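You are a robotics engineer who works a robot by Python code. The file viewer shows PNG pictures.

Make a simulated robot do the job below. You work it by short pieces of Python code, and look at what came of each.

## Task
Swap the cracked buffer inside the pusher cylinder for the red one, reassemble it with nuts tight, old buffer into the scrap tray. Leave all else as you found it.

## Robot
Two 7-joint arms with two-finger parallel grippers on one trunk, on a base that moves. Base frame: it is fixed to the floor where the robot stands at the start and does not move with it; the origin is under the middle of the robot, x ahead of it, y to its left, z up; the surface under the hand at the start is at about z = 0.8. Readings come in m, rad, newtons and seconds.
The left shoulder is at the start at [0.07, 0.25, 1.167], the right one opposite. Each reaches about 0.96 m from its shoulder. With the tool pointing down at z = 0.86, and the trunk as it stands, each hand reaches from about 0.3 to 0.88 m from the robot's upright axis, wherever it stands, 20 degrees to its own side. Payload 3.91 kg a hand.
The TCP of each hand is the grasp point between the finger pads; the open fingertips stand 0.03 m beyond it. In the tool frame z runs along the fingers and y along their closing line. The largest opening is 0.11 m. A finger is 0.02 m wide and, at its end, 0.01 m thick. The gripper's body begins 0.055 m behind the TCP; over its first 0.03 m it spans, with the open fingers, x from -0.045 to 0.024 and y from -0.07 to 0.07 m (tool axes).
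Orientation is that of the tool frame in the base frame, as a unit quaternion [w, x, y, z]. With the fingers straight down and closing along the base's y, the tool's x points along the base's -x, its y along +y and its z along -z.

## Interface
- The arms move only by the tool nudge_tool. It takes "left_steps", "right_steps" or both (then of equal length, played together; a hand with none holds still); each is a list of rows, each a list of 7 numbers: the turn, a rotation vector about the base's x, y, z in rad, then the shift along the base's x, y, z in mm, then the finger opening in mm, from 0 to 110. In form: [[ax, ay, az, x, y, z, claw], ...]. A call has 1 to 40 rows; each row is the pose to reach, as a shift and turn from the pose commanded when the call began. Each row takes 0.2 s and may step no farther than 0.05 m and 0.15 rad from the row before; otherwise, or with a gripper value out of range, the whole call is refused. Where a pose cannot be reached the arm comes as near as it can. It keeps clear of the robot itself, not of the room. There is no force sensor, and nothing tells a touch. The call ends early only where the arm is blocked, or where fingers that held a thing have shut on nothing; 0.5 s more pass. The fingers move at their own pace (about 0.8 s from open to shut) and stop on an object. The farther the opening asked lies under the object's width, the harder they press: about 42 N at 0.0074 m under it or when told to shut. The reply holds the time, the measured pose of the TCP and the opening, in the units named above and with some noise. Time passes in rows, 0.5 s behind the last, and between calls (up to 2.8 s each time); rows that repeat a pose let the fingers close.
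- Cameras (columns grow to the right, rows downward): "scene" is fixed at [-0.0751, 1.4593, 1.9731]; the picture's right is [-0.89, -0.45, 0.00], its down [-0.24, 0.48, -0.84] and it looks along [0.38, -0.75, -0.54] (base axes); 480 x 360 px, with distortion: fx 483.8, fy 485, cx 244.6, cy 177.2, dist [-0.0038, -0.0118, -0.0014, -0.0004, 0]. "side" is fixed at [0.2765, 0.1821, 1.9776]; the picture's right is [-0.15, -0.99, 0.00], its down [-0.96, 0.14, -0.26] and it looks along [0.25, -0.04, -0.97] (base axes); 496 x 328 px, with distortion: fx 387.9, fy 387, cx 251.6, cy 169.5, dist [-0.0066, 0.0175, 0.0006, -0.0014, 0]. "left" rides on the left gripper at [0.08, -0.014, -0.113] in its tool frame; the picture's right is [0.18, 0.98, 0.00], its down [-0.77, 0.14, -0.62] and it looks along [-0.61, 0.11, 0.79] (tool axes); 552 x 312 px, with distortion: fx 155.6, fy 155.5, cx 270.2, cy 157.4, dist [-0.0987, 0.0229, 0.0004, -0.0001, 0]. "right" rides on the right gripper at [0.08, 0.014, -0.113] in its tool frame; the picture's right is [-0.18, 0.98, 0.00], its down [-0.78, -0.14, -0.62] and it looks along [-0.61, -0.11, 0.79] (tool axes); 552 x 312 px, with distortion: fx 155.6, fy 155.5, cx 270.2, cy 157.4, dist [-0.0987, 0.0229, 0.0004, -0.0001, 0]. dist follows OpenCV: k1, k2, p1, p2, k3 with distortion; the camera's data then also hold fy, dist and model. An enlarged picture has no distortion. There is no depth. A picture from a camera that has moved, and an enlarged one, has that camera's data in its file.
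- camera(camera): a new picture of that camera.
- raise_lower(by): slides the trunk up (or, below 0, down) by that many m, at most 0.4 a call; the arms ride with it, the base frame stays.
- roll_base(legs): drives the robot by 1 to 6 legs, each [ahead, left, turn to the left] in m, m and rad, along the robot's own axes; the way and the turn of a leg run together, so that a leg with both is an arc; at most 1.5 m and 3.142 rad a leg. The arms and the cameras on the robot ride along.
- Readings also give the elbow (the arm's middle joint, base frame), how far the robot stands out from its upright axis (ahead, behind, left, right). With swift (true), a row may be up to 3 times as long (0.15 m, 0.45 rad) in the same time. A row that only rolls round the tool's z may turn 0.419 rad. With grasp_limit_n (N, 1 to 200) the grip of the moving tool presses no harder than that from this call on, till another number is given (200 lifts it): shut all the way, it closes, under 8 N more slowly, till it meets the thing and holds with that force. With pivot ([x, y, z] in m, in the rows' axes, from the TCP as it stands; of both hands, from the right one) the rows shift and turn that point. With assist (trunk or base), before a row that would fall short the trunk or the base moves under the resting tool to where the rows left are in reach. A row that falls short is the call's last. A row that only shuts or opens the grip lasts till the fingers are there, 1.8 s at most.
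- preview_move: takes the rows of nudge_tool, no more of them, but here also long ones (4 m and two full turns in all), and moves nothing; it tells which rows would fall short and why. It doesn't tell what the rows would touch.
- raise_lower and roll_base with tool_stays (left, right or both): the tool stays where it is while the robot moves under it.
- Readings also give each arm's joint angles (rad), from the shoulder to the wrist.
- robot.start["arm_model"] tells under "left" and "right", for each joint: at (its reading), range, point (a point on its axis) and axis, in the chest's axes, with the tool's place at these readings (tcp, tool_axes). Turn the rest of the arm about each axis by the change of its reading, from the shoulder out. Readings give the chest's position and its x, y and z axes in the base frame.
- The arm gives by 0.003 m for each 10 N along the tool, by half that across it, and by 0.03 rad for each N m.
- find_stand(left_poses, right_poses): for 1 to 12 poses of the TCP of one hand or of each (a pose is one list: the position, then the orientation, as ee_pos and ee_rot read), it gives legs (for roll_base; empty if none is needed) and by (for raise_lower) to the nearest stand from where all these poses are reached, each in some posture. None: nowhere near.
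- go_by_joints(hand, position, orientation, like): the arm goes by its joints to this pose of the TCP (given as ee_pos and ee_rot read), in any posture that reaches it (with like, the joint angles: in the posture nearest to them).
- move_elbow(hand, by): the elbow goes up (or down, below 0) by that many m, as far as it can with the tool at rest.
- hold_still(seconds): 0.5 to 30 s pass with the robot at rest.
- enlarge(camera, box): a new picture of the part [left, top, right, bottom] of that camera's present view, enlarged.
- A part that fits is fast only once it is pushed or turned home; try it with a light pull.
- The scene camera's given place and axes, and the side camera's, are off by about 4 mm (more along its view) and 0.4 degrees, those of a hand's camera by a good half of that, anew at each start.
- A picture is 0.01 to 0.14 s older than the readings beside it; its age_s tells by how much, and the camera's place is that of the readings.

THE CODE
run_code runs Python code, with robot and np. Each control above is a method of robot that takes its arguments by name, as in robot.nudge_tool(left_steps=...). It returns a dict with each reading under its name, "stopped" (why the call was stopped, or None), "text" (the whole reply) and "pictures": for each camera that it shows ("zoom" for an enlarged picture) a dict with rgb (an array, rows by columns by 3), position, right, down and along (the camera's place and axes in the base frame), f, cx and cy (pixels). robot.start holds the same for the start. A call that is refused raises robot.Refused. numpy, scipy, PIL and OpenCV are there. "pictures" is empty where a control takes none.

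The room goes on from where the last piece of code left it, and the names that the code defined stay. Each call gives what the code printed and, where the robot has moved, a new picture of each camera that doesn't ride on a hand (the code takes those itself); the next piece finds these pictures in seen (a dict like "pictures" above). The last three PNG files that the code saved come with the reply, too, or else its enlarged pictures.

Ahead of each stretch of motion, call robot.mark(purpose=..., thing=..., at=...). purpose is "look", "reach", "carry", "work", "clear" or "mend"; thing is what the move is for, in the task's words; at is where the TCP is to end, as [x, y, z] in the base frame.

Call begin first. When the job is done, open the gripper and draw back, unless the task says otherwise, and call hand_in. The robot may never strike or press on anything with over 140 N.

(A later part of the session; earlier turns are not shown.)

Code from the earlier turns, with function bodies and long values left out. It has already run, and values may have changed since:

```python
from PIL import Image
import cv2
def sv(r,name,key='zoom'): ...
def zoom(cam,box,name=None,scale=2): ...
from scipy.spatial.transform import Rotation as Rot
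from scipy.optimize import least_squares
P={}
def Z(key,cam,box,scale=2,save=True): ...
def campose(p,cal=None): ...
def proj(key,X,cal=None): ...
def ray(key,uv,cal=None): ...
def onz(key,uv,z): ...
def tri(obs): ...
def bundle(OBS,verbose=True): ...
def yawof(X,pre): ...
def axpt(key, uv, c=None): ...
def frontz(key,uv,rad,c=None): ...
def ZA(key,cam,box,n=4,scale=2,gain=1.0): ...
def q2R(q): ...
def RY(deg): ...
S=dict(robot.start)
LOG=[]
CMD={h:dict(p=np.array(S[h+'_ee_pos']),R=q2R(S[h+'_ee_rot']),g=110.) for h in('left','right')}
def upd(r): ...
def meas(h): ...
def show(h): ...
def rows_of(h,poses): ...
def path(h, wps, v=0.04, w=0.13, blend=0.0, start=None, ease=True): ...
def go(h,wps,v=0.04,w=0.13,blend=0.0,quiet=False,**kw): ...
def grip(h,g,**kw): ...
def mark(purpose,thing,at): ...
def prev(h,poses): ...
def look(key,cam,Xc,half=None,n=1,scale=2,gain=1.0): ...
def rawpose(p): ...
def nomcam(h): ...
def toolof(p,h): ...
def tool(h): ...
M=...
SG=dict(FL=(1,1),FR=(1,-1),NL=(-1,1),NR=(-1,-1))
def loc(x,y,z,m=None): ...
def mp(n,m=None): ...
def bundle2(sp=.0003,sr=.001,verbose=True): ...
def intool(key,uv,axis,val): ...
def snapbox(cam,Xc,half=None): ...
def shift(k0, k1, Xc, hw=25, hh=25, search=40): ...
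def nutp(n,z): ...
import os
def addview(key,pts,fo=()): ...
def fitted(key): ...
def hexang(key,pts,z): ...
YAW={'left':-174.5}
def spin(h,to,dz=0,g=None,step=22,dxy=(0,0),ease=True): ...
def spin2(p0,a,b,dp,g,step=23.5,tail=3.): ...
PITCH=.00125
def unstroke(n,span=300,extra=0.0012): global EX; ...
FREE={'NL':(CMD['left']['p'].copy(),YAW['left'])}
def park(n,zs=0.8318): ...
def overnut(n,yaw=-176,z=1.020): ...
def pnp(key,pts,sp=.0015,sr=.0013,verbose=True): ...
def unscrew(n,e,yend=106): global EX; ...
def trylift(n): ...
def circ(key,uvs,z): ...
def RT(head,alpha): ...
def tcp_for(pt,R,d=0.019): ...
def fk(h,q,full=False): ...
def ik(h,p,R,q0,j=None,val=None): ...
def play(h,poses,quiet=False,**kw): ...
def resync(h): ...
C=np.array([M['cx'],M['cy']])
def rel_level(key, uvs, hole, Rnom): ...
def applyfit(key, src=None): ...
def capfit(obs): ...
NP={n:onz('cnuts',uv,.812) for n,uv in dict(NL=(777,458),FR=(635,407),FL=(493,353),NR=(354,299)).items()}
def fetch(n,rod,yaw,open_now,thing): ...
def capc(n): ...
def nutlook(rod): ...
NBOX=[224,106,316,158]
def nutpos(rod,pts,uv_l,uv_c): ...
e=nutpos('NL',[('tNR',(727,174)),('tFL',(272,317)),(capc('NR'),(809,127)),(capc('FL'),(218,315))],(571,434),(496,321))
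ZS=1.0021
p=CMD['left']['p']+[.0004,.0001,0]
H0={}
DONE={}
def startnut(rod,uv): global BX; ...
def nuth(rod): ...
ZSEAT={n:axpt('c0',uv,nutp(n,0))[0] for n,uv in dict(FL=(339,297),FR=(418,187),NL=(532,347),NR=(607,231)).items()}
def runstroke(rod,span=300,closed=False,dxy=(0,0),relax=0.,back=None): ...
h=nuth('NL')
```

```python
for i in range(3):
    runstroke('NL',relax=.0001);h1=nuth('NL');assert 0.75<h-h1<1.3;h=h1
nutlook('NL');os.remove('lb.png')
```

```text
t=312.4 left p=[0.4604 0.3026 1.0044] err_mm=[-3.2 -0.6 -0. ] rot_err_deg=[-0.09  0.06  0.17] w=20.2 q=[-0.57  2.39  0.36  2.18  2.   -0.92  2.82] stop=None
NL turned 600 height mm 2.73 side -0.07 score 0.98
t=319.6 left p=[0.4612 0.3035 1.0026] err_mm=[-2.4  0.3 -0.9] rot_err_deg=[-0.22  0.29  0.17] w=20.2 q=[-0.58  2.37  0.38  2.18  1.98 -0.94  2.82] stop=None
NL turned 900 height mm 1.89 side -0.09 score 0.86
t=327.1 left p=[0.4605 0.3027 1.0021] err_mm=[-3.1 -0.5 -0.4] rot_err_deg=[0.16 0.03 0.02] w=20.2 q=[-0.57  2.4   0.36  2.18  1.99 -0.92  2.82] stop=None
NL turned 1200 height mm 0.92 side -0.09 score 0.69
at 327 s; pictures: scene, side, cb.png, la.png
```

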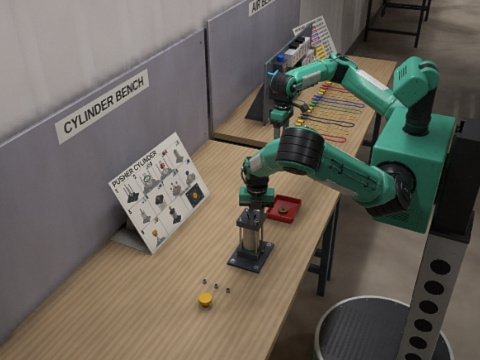

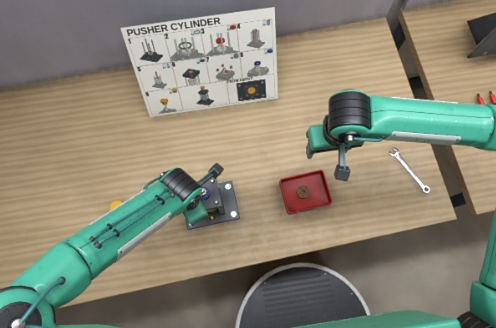

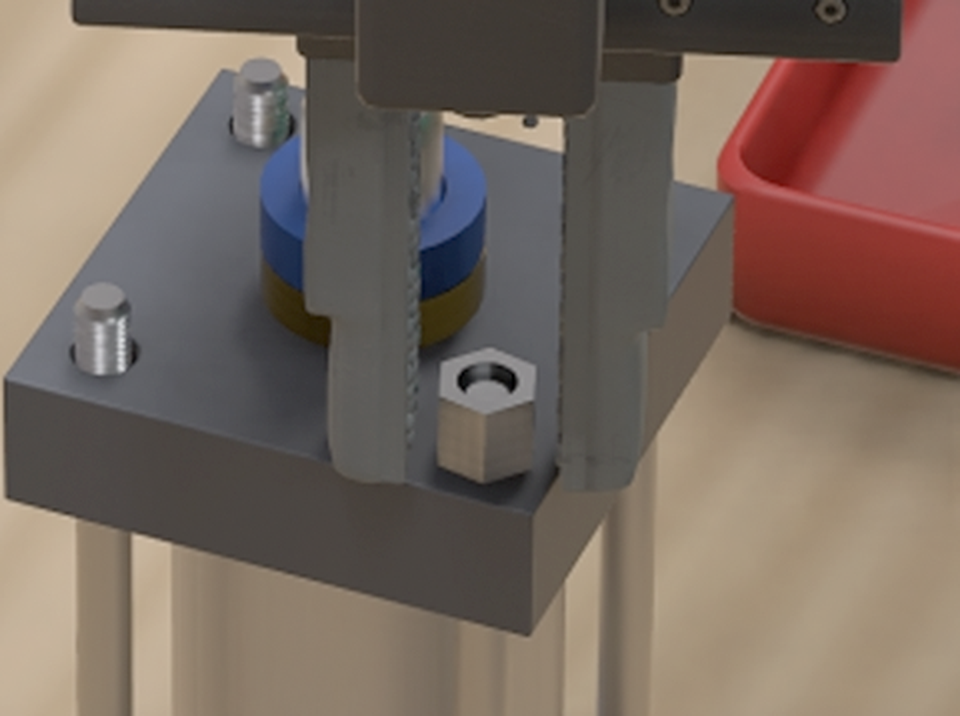

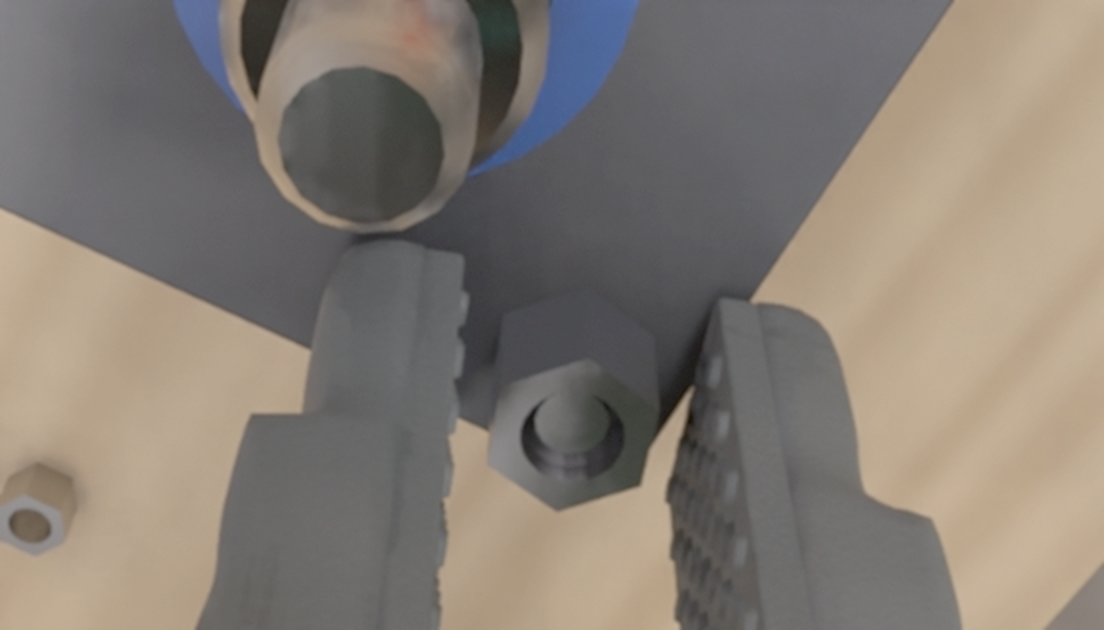

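```python
def nutang(key='la',z=.0192):
    p=P[key];t,R=toolof(p,'left');g=np.arange(-10,10.01,.1);Xg,Yg=np.meshgrid(g,g,indexing='ij')
    W=t+np.stack([Xg/1000,Yg/1000,np.full_like(Xg,z)],-1)@R.T;uv=(proj(key,W)+.5)/p['scale']-.5
    im=cv2.remap(np.sqrt(p['rgb'].astype(np.float32)),uv[...,0].astype(np.float32),uv[...,1].astype(np.float32),cv2.INTER_CUBIC);im=cv2.GaussianBlur(im,(0,0),1.5)
    gx=np.gradient(im,axis=0);gy=np.gradient(im,axis=1);best=(0,)
    from scipy.ndimage import map_coordinates as mc
    s=np.linspace(-3,3,13)
    for a in np.arange(-28,28.1,.5):
        for cx in np.arange(-1.6,1.81,.15):
            sc=0
            for k in(30,-30,150,-150):
                th=np.radians(k+a);n=np.array([np.cos(th),np.sin(th)]);x=cx+6.55*n[0]-s*n[1];y=6.55*n[1]+s*n[0]
                i=np.round((x+10)*10).astype(int);j=np.round((y+10)*10).astype(int)
                sc+=np.sqrt(np.linalg.norm(gx[i,j]*n[0]+gy[i,j]*n[1],axis=1)).sum()
            if sc>best[0]:best=(sc,a,cx)
    return best[1],round(best[2],2)
def state():
    ZA('la','left',NBOX,3,gain=1.7);R=Rot.from_matrix(toolof(P['la'],'left')[1])
    lag=np.degrees([(r*CMD['left']['R'].inv()).as_rotvec()[2] for r in(R,meas('left')[1])]);a=nutang()
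    print('yaw',YAW['left'],'lag',np.round(lag,2),'w',S['left_gripper_width'],'nut in pads',a);return lag.mean(),a[0]
def turn(rod,d,step=23.5,close=False,sink=True):
    p=CMD['left']['p'];y=YAW['left']
    play('left',([(p,RY(y),0)] if close else [])+spin2(p,y,y-d,[0,0,-PITCH*d/360*sink],0,step=step,tail=3. if d>40 else 1.),quiet=True);YAW['left']=y-d;DONE[rod]+=d
mark('work','nut',CMD['left']['p']-[0,0,.001])
turn('NL',180,close=True);l0,a0=state()
for i in range(9):
    turn('NL',12,step=8);l,a=state()
    if l>0.7 or abs(a-a0)>3 or S['left_gripper_width']>.0125:break
print(DONE)
```

```text
yaw -68 lag [0.04 0.17] w 0.0121 nut in pads (np.float64(0.0), np.float64(-0.1))
yaw -80 lag [0.05 0.14] w 0.0121 nut in pads (np.float64(0.0), np.float64(-0.1))
yaw -92 lag [-0.29 -0.27] w 0.0121 nut in pads (np.float64(0.0), np.float64(-0.1))
yaw -104 lag [-0.03 -0.13] w 0.0121 nut in pads (np.float64(0.0), np.float64(-0.1))
yaw -116 lag [0.02 0.17] w 0.0121 nut in pads (np.float64(0.5), np.float64(-0.1))
yaw -128 lag [-0.21 -0.05] w 0.0121 nut in pads (np.float64(0.0), np.float64(-0.1))
yaw -140 lag [-0.01 -0.01] w 0.0121 nut in pads (np.float64(-1.5), np.float64(-0.1))
yaw -152 lag [0.04 0.13] w 0.0121 nut in pads (np.float64(-1.0), np.float64(-0.1))
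yaw -164 lag [0.24 0.1 ] w 0.0121 nut in pads (np.float64(-0.5), np.float64(-0.1))
yaw -176 lag [-0.01  0.01] w 0.0121 nut in pads (np.float64(0.0), np.float64(-0.1))
{'NL': 1488}
at 337 s; pictures: scene, side, la.png
```

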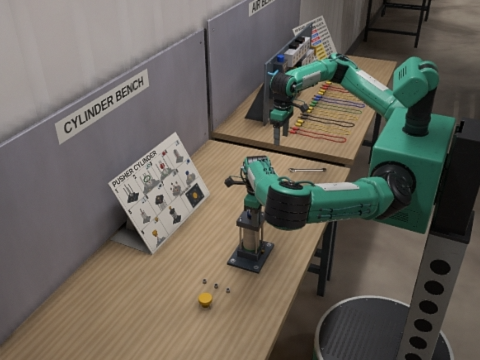

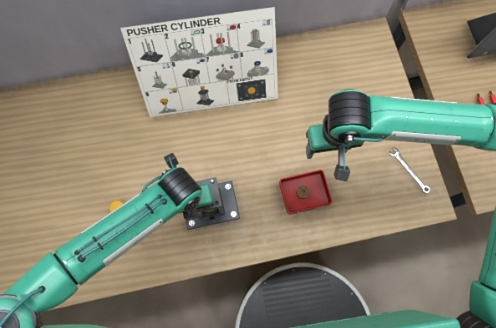

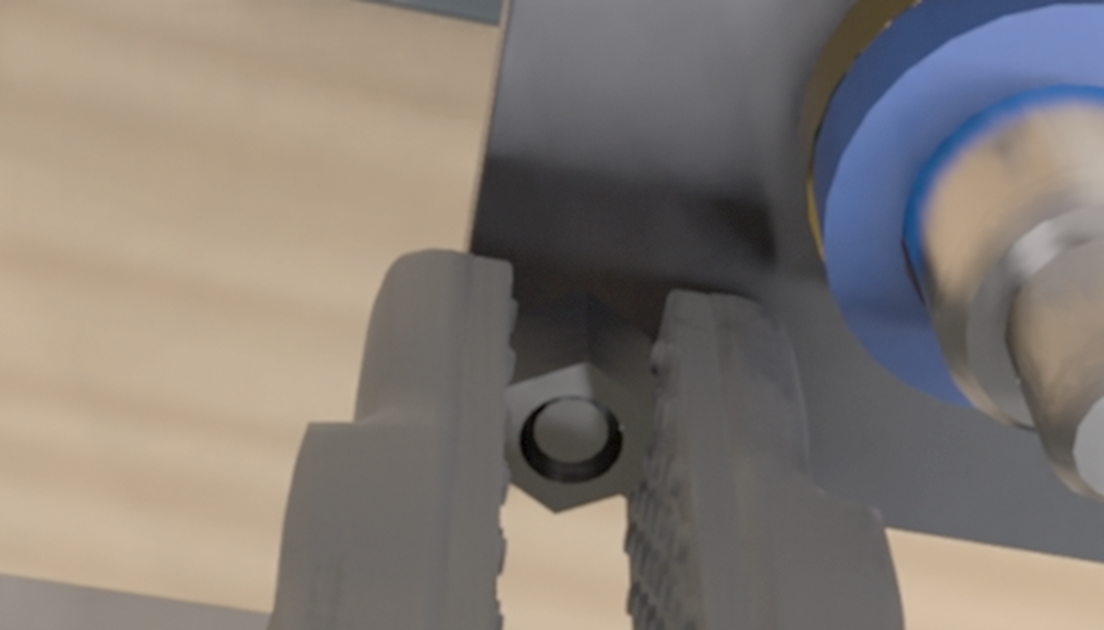

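```python
for i in range(4):
    turn('NL',10,step=8,sink=False);l,a=state();print(S['left_joint angles'])
    if l>0.7 or abs(a-a0)>3 or S['left_gripper_width']>.0125:break
print(DONE)
```

```text
yaw -186 lag [0.3  0.27] w 0.0121 nut in pads (np.float64(0.0), np.float64(-0.1))
[-0.873, 2.108, 0.801, 2.182, 1.775, -1.267, -2.257]
yaw -196 lag [0.14 0.13] w 0.0121 nut in pads (np.float64(-1.5), np.float64(-0.1))
[-0.876, 2.108, 0.806, 2.182, 1.773, -1.269, -2.435]
yaw -206 lag [0.19 0.12] w 0.0121 nut in pads (np.float64(-0.5), np.float64(-0.1))
[-0.901, 2.093, 0.838, 2.183, 1.763, -1.288, -2.602]
yaw -216 lag [0.21 0.11] w 0.0121 nut in pads (np.float64(0.5), np.float64(-0.1))
[-0.904, 2.093, 0.841, 2.185, 1.759, -1.288, -2.775]
{'NL': 1528}
at 339 s; pictures: scene, side, la.png
```

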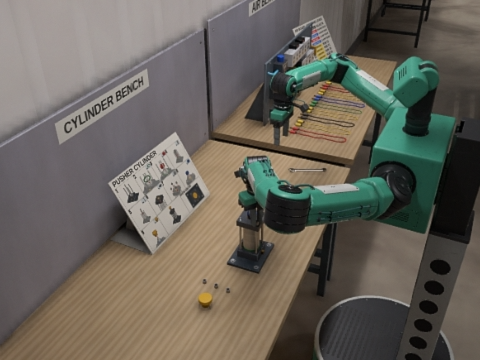

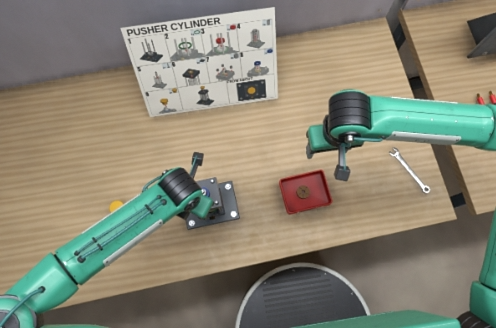

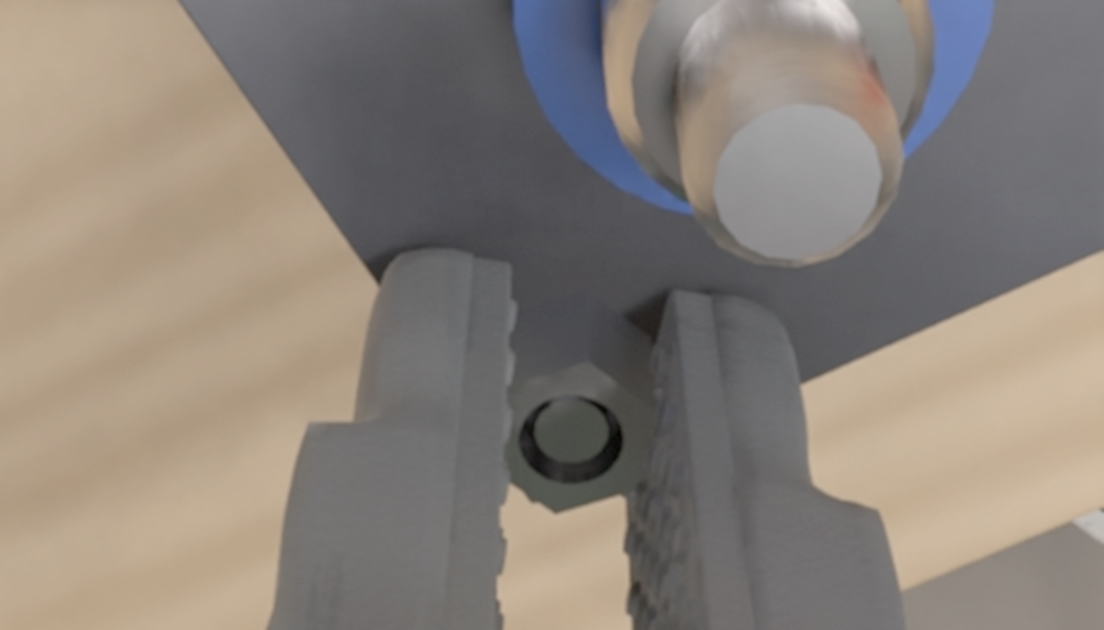

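```python
def rect(key,z=.0192,L=8,res=.05):
    p=P[key];t,R=toolof(p,'left');g=np.arange(-L,L+1e-6,res);Xg,Yg=np.meshgrid(g,g,indexing='ij')
    W=t+np.stack([Xg/1000,Yg/1000,np.full_like(Xg,z)],-1)@R.T;uv=(proj(key,W)+.5)/p['scale']-.5
    return cv2.remap(p['rgb'].astype(np.float32),uv[...,0].astype(np.float32),uv[...,1].astype(np.float32),cv2.INTER_CUBIC)
from scipy.ndimage import map_coordinates as mc
from scipy.optimize import minimize
def depth(key):
    im=cv2.GaussianBlur(rect(key).mean(2),(0,0),1.0)
    def sc(x,sg,th):
        f=lambda r:mc(im,[(x[0]+r*np.cos(th)+8)/.05,(x[1]+r*np.sin(th)+8)/.05],order=1)
        return -np.mean(sg*(f(x[2]+.13)-f(x[2]-.13)))
    th=np.radians(np.linspace(50,310,70));out=[]
    for sg,r in((1,4.4),(-1,3.2)):
        x0=min(([cx,cy,r] for cx in np.arange(-2,3.6,.2) for cy in np.arange(-.6,.61,.2)),key=lambda x:sc(x,sg,th))
        out.append(minimize(sc,x0,args=(sg,th),method='Nelder-Mead',options=dict(initial_simplex=np.array(x0)+np.r_[[np.zeros(3)],np.eye(3)*.1])).x)
    return round((out[1][0]-out[0][0])*128/79.5,3),np.round(out,2).ravel()
for k in['l10','l11','l15','la']:print(k,depth(k))
Image.fromarray((255*(np.clip(np.hstack([rect(k) for k in['l10','l11','l15','la']]),0,255)/255)**.55).astype(np.uint8)).save('cmp.png')
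look('cb','scene',nutp('NL',.985),20,n=3,gain=1.7);look('rb','right',nutp('NL',.975),30,n=3,gain=1.7)
```

```text
l10 (np.float64(1.503), array([-0.18, -0.01,  4.22,  0.75, -0.22,  3.03]))
l11 (np.float64(1.577), array([-0.27, -0.06,  4.21,  0.71, -0.24,  3.03]))
l15 (np.float64(1.489), array([-0.95,  0.09,  4.26, -0.02, -0.11,  3.05]))
la (np.float64(1.346), array([-0.11, -0.01,  4.25,  0.73, -0.16,  3.02]))
at 339 s; pictures: cmp.png, cb.png, rb.png
```

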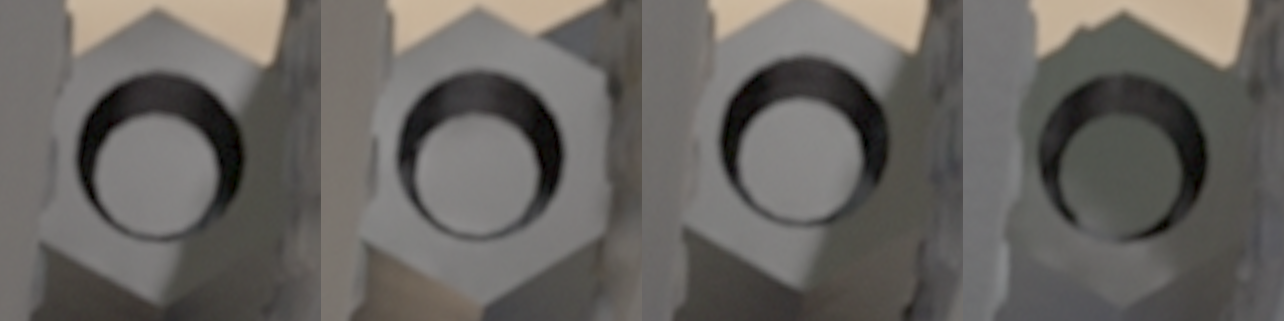

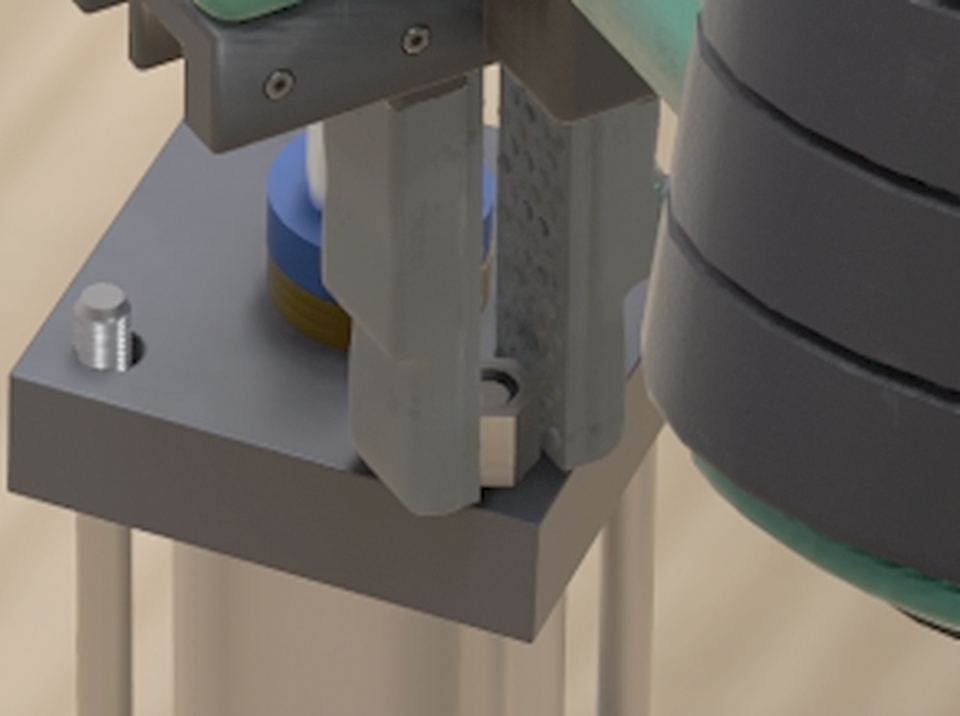

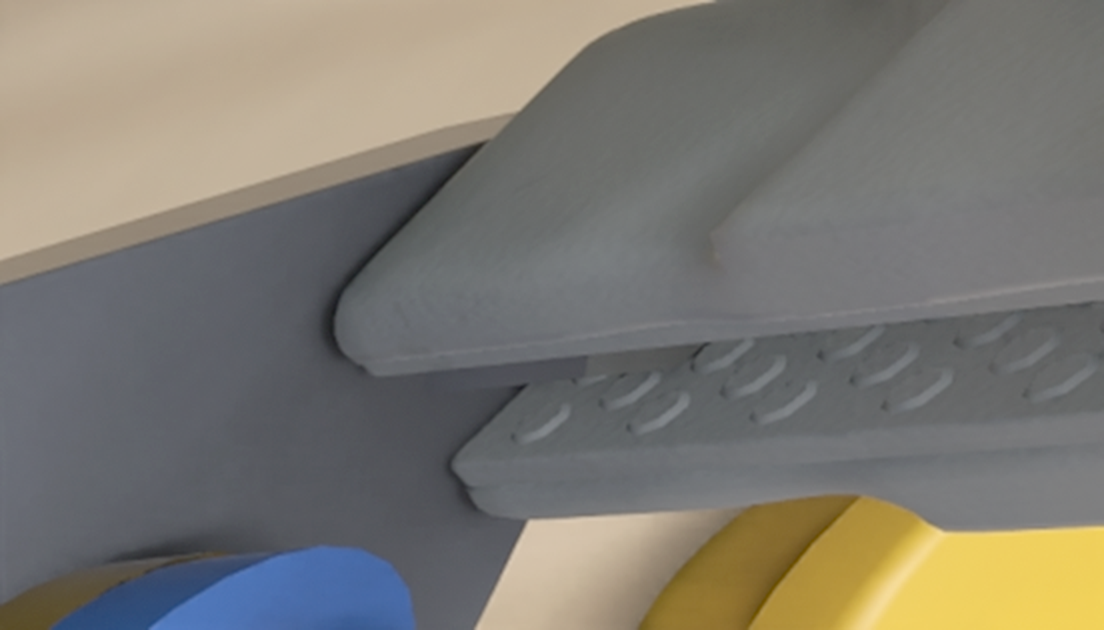

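```python
mark('mend','nut eased back so the cap lies flat',CMD['left']['p'])
p=CMD['left']['p'];y=YAW['left']
play('left',spin2(p,y,y+48,[0,0,.0003],0,step=14));YAW['left']=y+48;DONE['NL']-=48
state();print(depth('la'))
look('cb','scene',nutp('NL',.985),20,n=3,gain=1.7);look('rb','right',[*C,0.97],55,n=2,gain=1.4)
```

```text
t=340.8 left p=[0.4613 0.3029 1.0019] err_mm=[-2.3 -0.3  0.1] rot_err_deg=[-0.24  0.09 -0.18] w=12.1 q=[-0.86  2.11  0.78  2.18  1.78 -1.25 -1.95] stop=None
yaw -168 lag [-0.22 -0.18] w 0.0121 nut in pads (np.float64(-0.5), np.float64(0.05))
(np.float64(1.494), array([-0.12, -0.  ,  4.24,  0.81, -0.17,  3.02]))
at 341 s; pictures: scene, side, la.png, cb.png, rb.png
```

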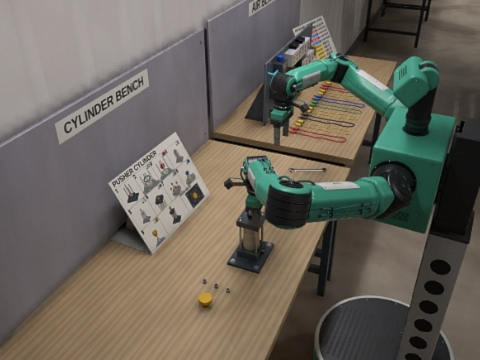

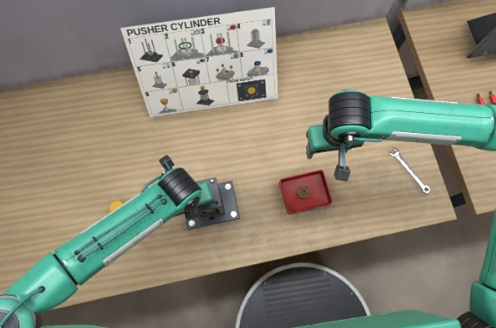

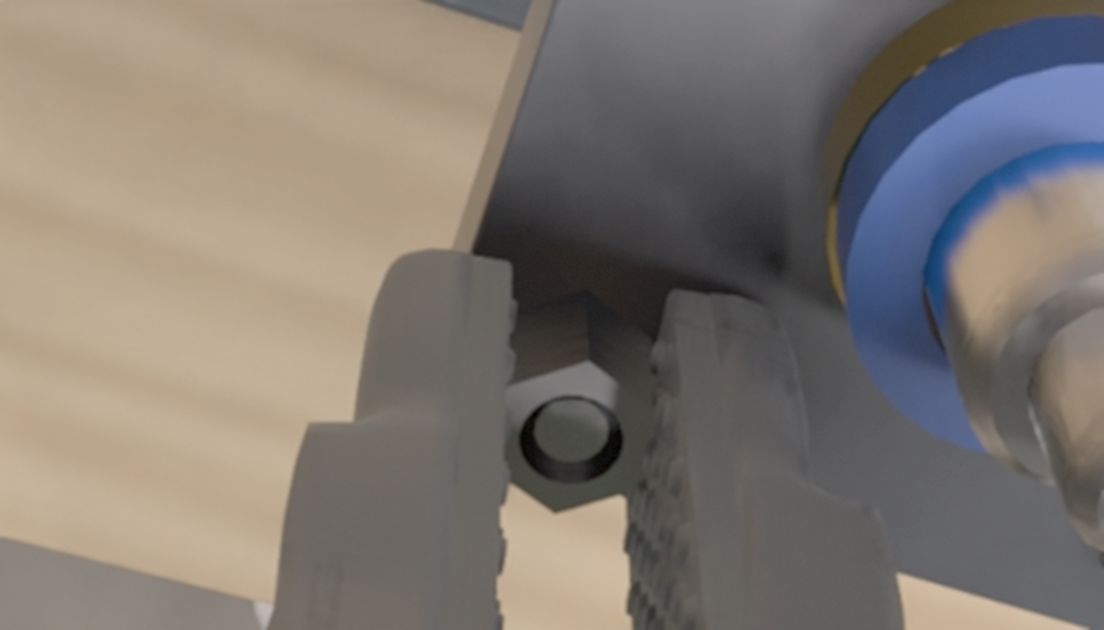

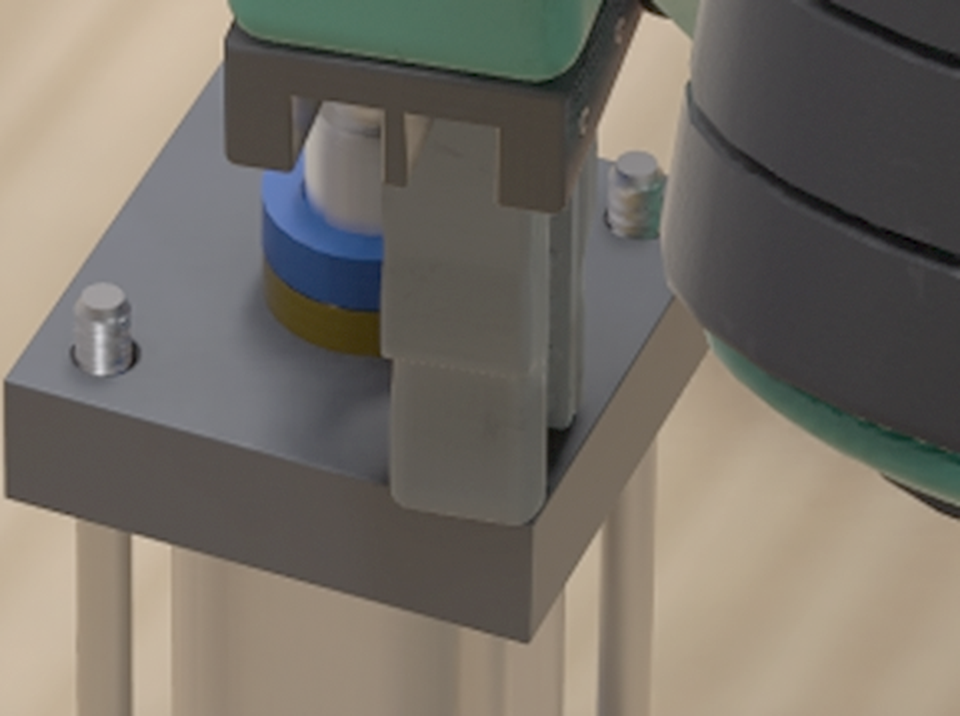

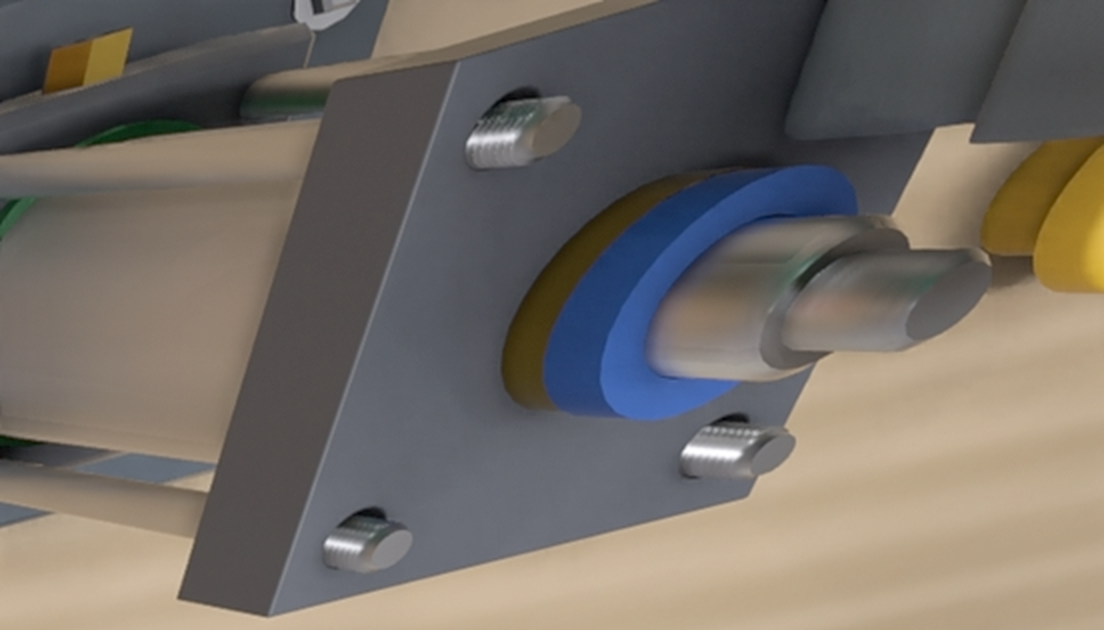

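```python
pnp('rb',dict(tNR=(555,129),tFR=(392,549),tFL=(772,454)),sp=.001,sr=.0008);k2=applyfit('rb')
def capfit6(obs):
    def res(x):
        R=Rot.from_rotvec(x[3:]).as_matrix();c0=np.array([*C,M['zc']])
        return np.concatenate([proj(k,c0+x[:3]+R@(loc(SG[n][0]*.0397,SG[n][1]*.0397,M['zc']-dz)-c0))-uv for k,n,dz,uv in obs])
    s=least_squares(res,np.zeros(6),x_scale=1e-3);print('cap shift mm',s.x[:3]*1000,'tilt deg',np.degrees(s.x[3:]),'rms',np.sqrt(np.mean(s.fun**2)));return s.x
capfit6([('cb','FL',0,(5,380)),('cb','NL',0,(533,521)),('cb','NL',.0215,(528,643)),('cb','FL',.0215,(6,496)),(k2,'NR',0,(457,61)),(k2,'FR',0,(270,615)),(k2,'FL',0,(748,496)),(k2,'FR',.0215,(178,599)),(k2,'NR',.0215,(333,81))])
capfit6([('c23','FL',0,(200,449)),('c23','FR',0,(371,205)),('c23','NL',0,(616,558)),('c23','NR',0,(775,304)),('c23','NL',.0215,(613,653)),('r23F','NR',0,(436,69)),('r23F','FR',0,(246,627)),('r23F','FR',.0215,(159,607)),('r23F','NR',.0215,(317,85))])
look('lc','left',loc(0,0.0,0.97),105,n=2,gain=1.4);look('cc','scene',[*C,0.90],40,n=2,gain=1.5);look('rc','right',[*C,0.90],60,n=2,gain=1.4)
```

```text
pnp res [ 0.4  0.9 -0.6 -0.9  0.  -0.3] tcp [ 0.5192 -0.0302  1.1407] tcp-cmd [-0.78 -0.17  0.73] tip [ 0.5193 -0.0301  1.1107]
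cap shift mm [-0.5778  0.2417  1.1531] tilt deg [-1.397  -1.0315 -0.1343] rms 1.0533527858653924
cap shift mm [-0.0635 -0.6365  0.3121] tilt deg [-0.0014 -0.1618  0.0942] rms 0.49048865270541625
at 341 s; pictures: lc.png, cc.png, rc.png
```

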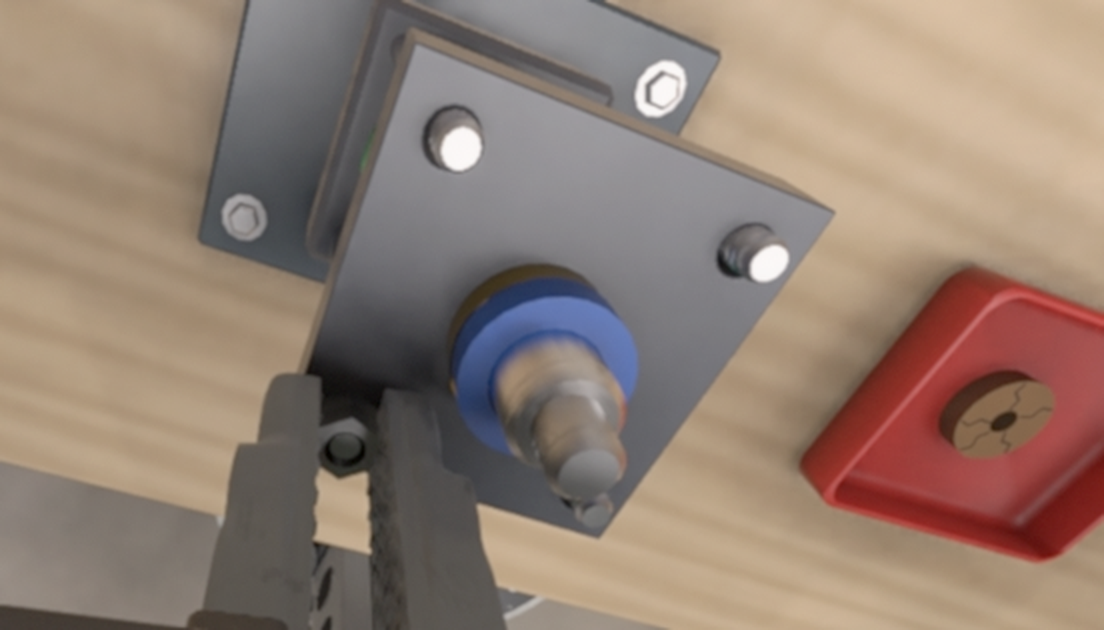

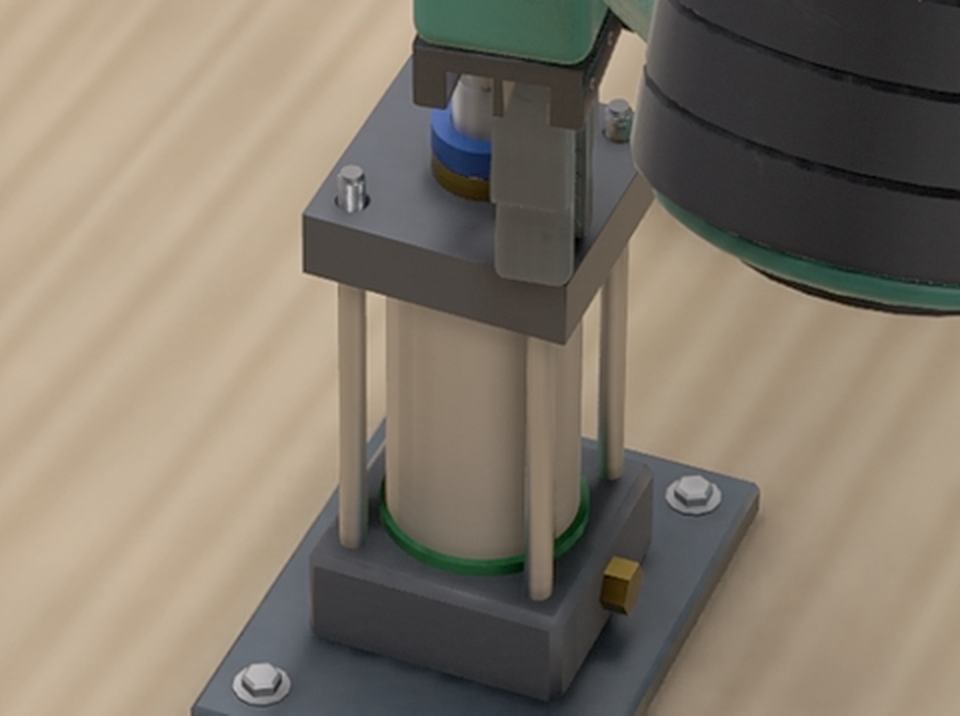

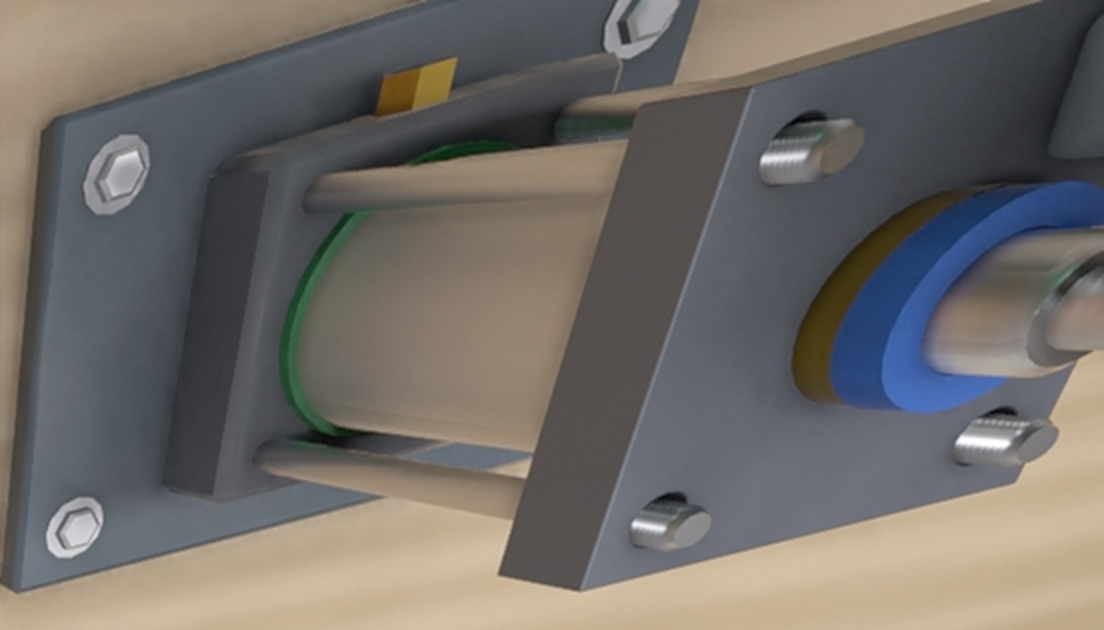

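```python
p=CMD['left']['p'];y=YAW['left']
play('left',spin2(p,y,y+66,[0,0,.0003],0,step=18));YAW['left']=y+66;DONE['NL']-=66
state();print(depth('la'),DONE)
look('cb','scene',nutp('NL',.985),20,n=3,gain=1.7);look('rb','right',[*C,0.97],55,n=2,gain=1.4)
```

```text
t=342.3 left p=[0.4615 0.3028 1.0022] err_mm=[-2.1 -0.4  0.1] rot_err_deg=[-0.39  0.12  0.07] w=12.1 q=[-0.81  2.14  0.71  2.18  1.8  -1.21 -0.81] stop=None
yaw -102 lag [0.1  0.07] w 0.0121 nut in pads (np.float64(0.0), np.float64(-0.1))
(np.float64(1.593), array([-0.09, -0.03,  4.22,  0.9 , -0.23,  3.05])) {'NL': 1414}
at 342 s; pictures: scene, side, la.png, cb.png, rb.png
```

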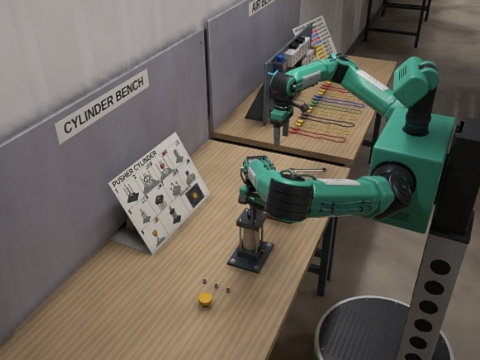

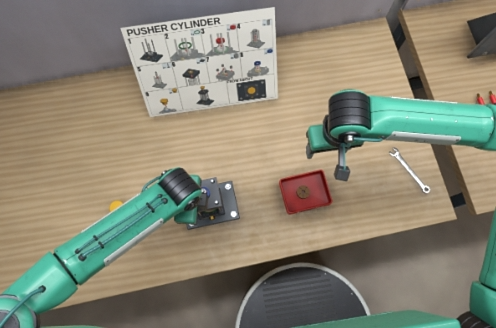

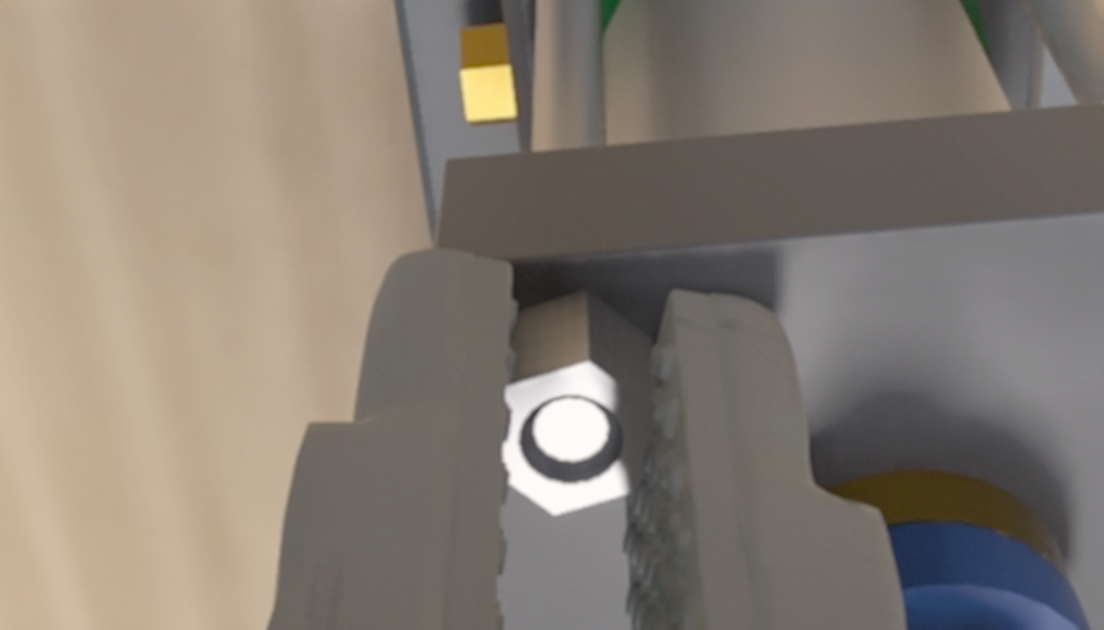

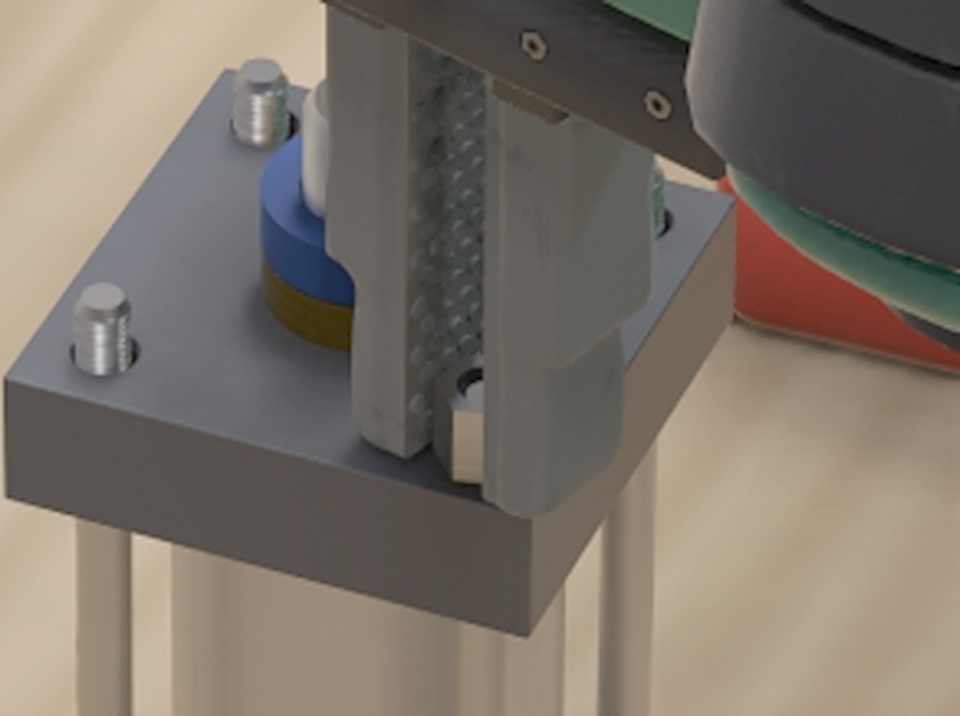

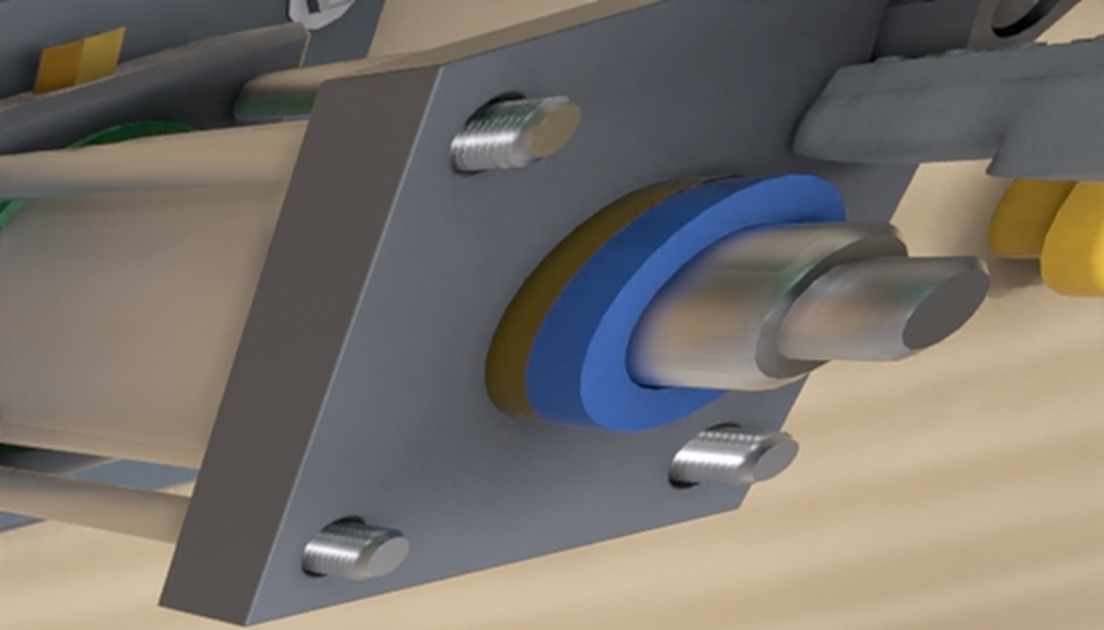

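```python
NUTCMD={'NL':(CMD['left']['p'].copy(),YAW['left'])}
def fetch(n,rod,yaw,open_now,thing):
    p=CMD['left']['p'];s=NP[n]*[1,1,0]+[.0027,-.0002,.8313];y0=YAW['left'];yp=0
    mark('clear',thing,p+[0,0,.05]);grip('left',open_now,quiet=True)
    f=lambda a:RY(y0+(yp-y0)*a)
    pp=path('left',[(p+[0,0,.025],None,open_now),([p[0],p[1],1.072],f(.1),open_now),([(p[0]+s[0])/2,0.39,1.065],f(.5),24),([s[0],s[1],0.99],f(.85),23),(s+[0,0,.06],RY(yp),23),(s,None,23)],blend=0.8,w=.145)
    mark('reach','nut',s);play('left',pp,quiet=True);grip('left',0)
    assert 0.0115<S['left_gripper_width']<0.0128
    t=FREE[rod][0]*[1,1,0]+[-0.0003,-0.0010,1.0145];hi=1.075 if rod[1]=='R' else 1.055
    pp=path('left',[(s+[0,0,.03],None,0),([s[0],s[1]-.01,1.0],RY(40),0),([(t[0]+s[0])/2,0.39,hi],RY(72),0),([t[0],t[1],hi],RY(yaw-4),0),(t+[0,0,.02],RY(yaw),0)],blend=0.9,w=.145,ease=False)+[(t+[0,0,d],RY(yaw),0) for d in(.011,.006,.003,.001,0)]
    mark('carry','nut',t-[0,0,.009]);play('left',pp);YAW['left']=yaw
    nutlook(rod)
def nutlook(rod):
    look('lb','left',(nutp(rod,.975)+2*np.array([*C,.975]))/3,105,n=2,gain=1.6);look('cb','scene',nutp(rod,.985),20,n=3,gain=1.5);ZA('la','left',NBOX,2,gain=1.7)
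fetch('FR','FR',106,20,'first nut')
```

```text
t=347.7 left p=[0.4812 0.4679 0.8321] err_mm=[-3.2 -1.6  0.8] rot_err_deg=[-0.11 -0.11  0.  ] w=12.0 q=[-0.97  2.01  0.37  1.89  1.62 -0.88  0.58] stop=None
t=351.9 left p=[0.5218 0.2491 1.0154] err_mm=[-3.   0.1  0.9] rot_err_deg=[ 0.14  0.18 -0.15] w=12.0 q=[-0.8   2.44  0.67  2.    1.99 -1.07  2.78] stop=None
at 352 s; pictures: scene, side, lb.png, cb.png, la.png
```

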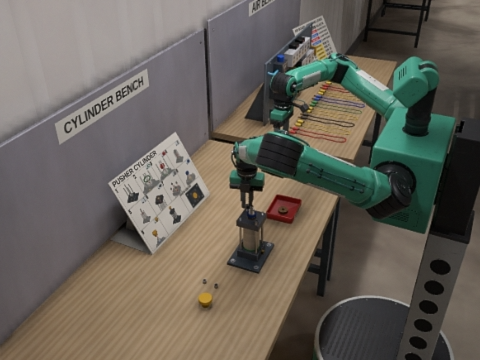

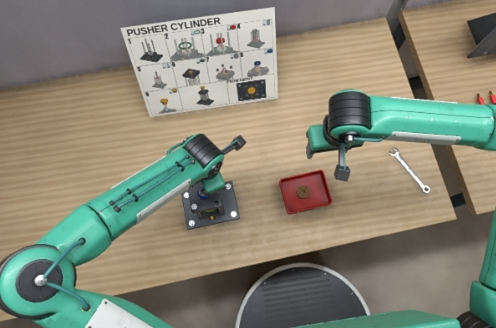

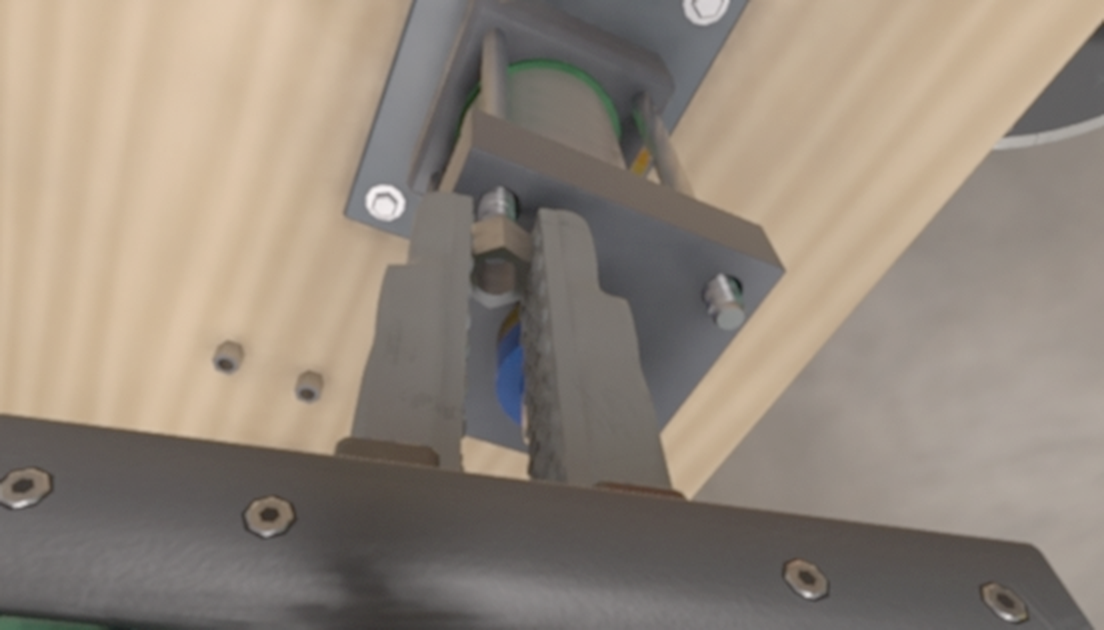

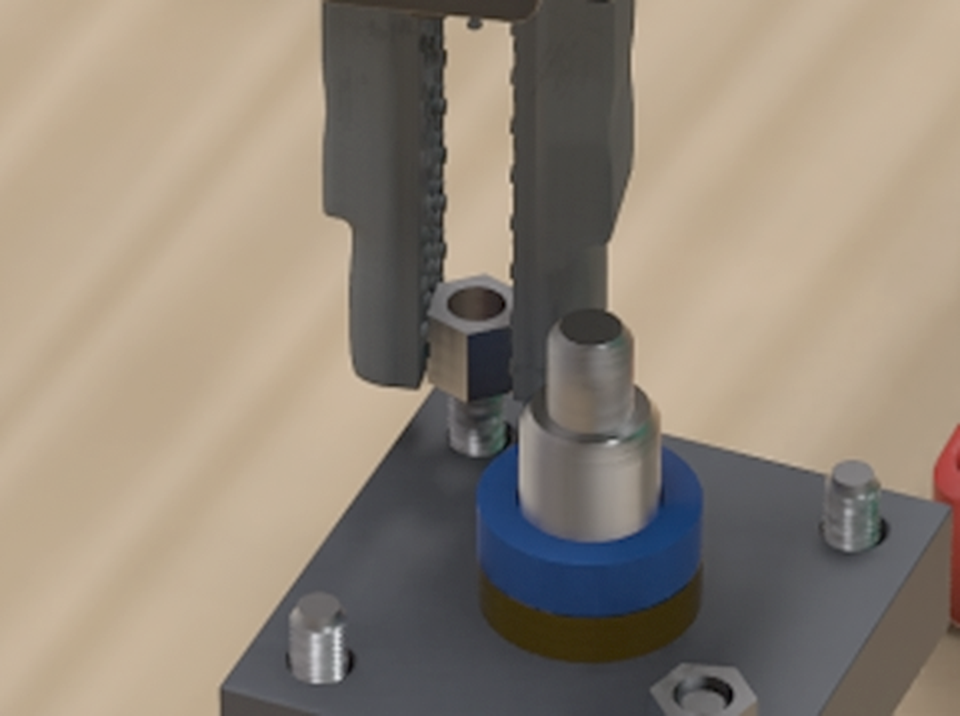

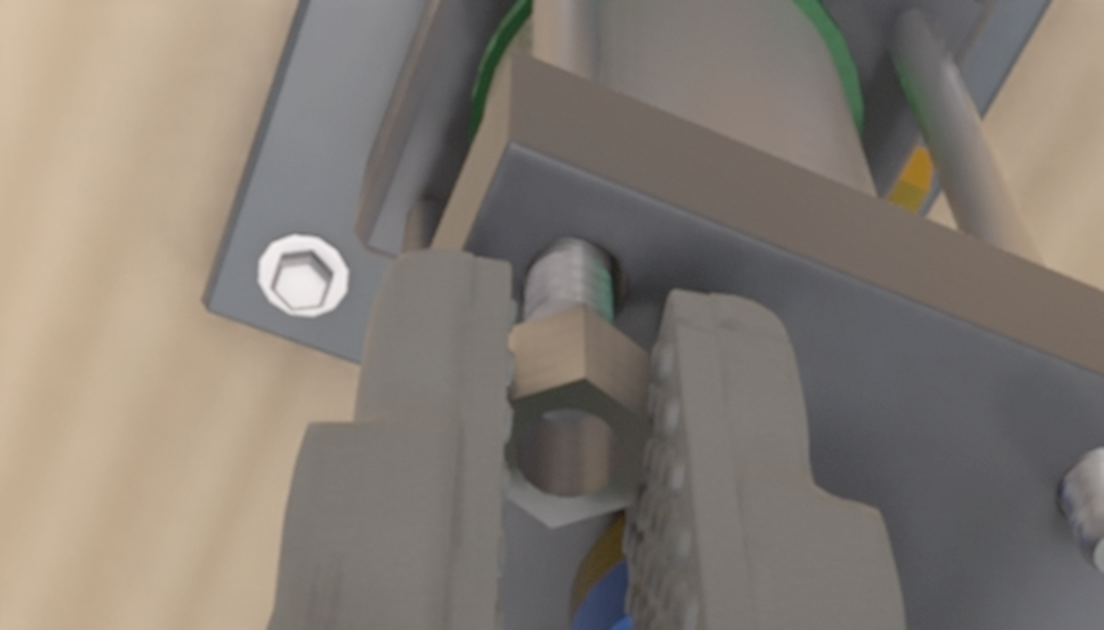

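```python
pnp('rb',dict(tNR=(554,129),tFR=(387,556),tFL=(775,457)),sp=.001,sr=.0008);k2=applyfit('rb')
x=capfit([('cb','FL',.0397,(220,687)),('cb','NR',.0397,(951,508)),(k2,'NR',.0397,(441,66)),(k2,'FR',.0397,(247,625)),(k2,'FL',.0397,(738,508))]);CAPM=dict(M,cx=x[0],cy=x[1],zc=x[2],yaw=x[3])
e=nutpos('FR',[('tNR',(729,317)),('bFL',(384,205)),('bNR',(705,8)),(capc('FR'),(472,146)),(capc('NR'),(786,270))],(568,453),(476,304))
```

```text
pnp res [-0.1  0.1  0.6 -1.6 -0.5  1.3] tcp [ 0.5195 -0.0299  1.1409] tcp-cmd [-0.5   0.1   0.86] tip [ 0.5195 -0.0298  1.1109]
cap off mm [ 0.0658 -0.4548] z 0.9701478635116809 yaw off -0.4250718995641014 rms 0.8872692353093999
pnp res [ 0.4 -0.2  0.6  1.1  1.4 -3.4  0.3  0.9 -1.9  0.9] tcp [0.5231 0.2479 1.0159] tcp-cmd [-1.71 -1.15  1.43] tip [0.523  0.2479 0.9859]
nut top rel. seated [-0.5283  1.6096 13.3295] [0.024 0.024] in tool [-2.2181  0.1294 20.5112]
at 352 s; pictures: none, as the robot has not moved
```

```python
look('rb','right',loc(0.005,-.029,.985),46,n=3,gain=1.6)
```

```text
at 352 s; pictures: rb.png
```

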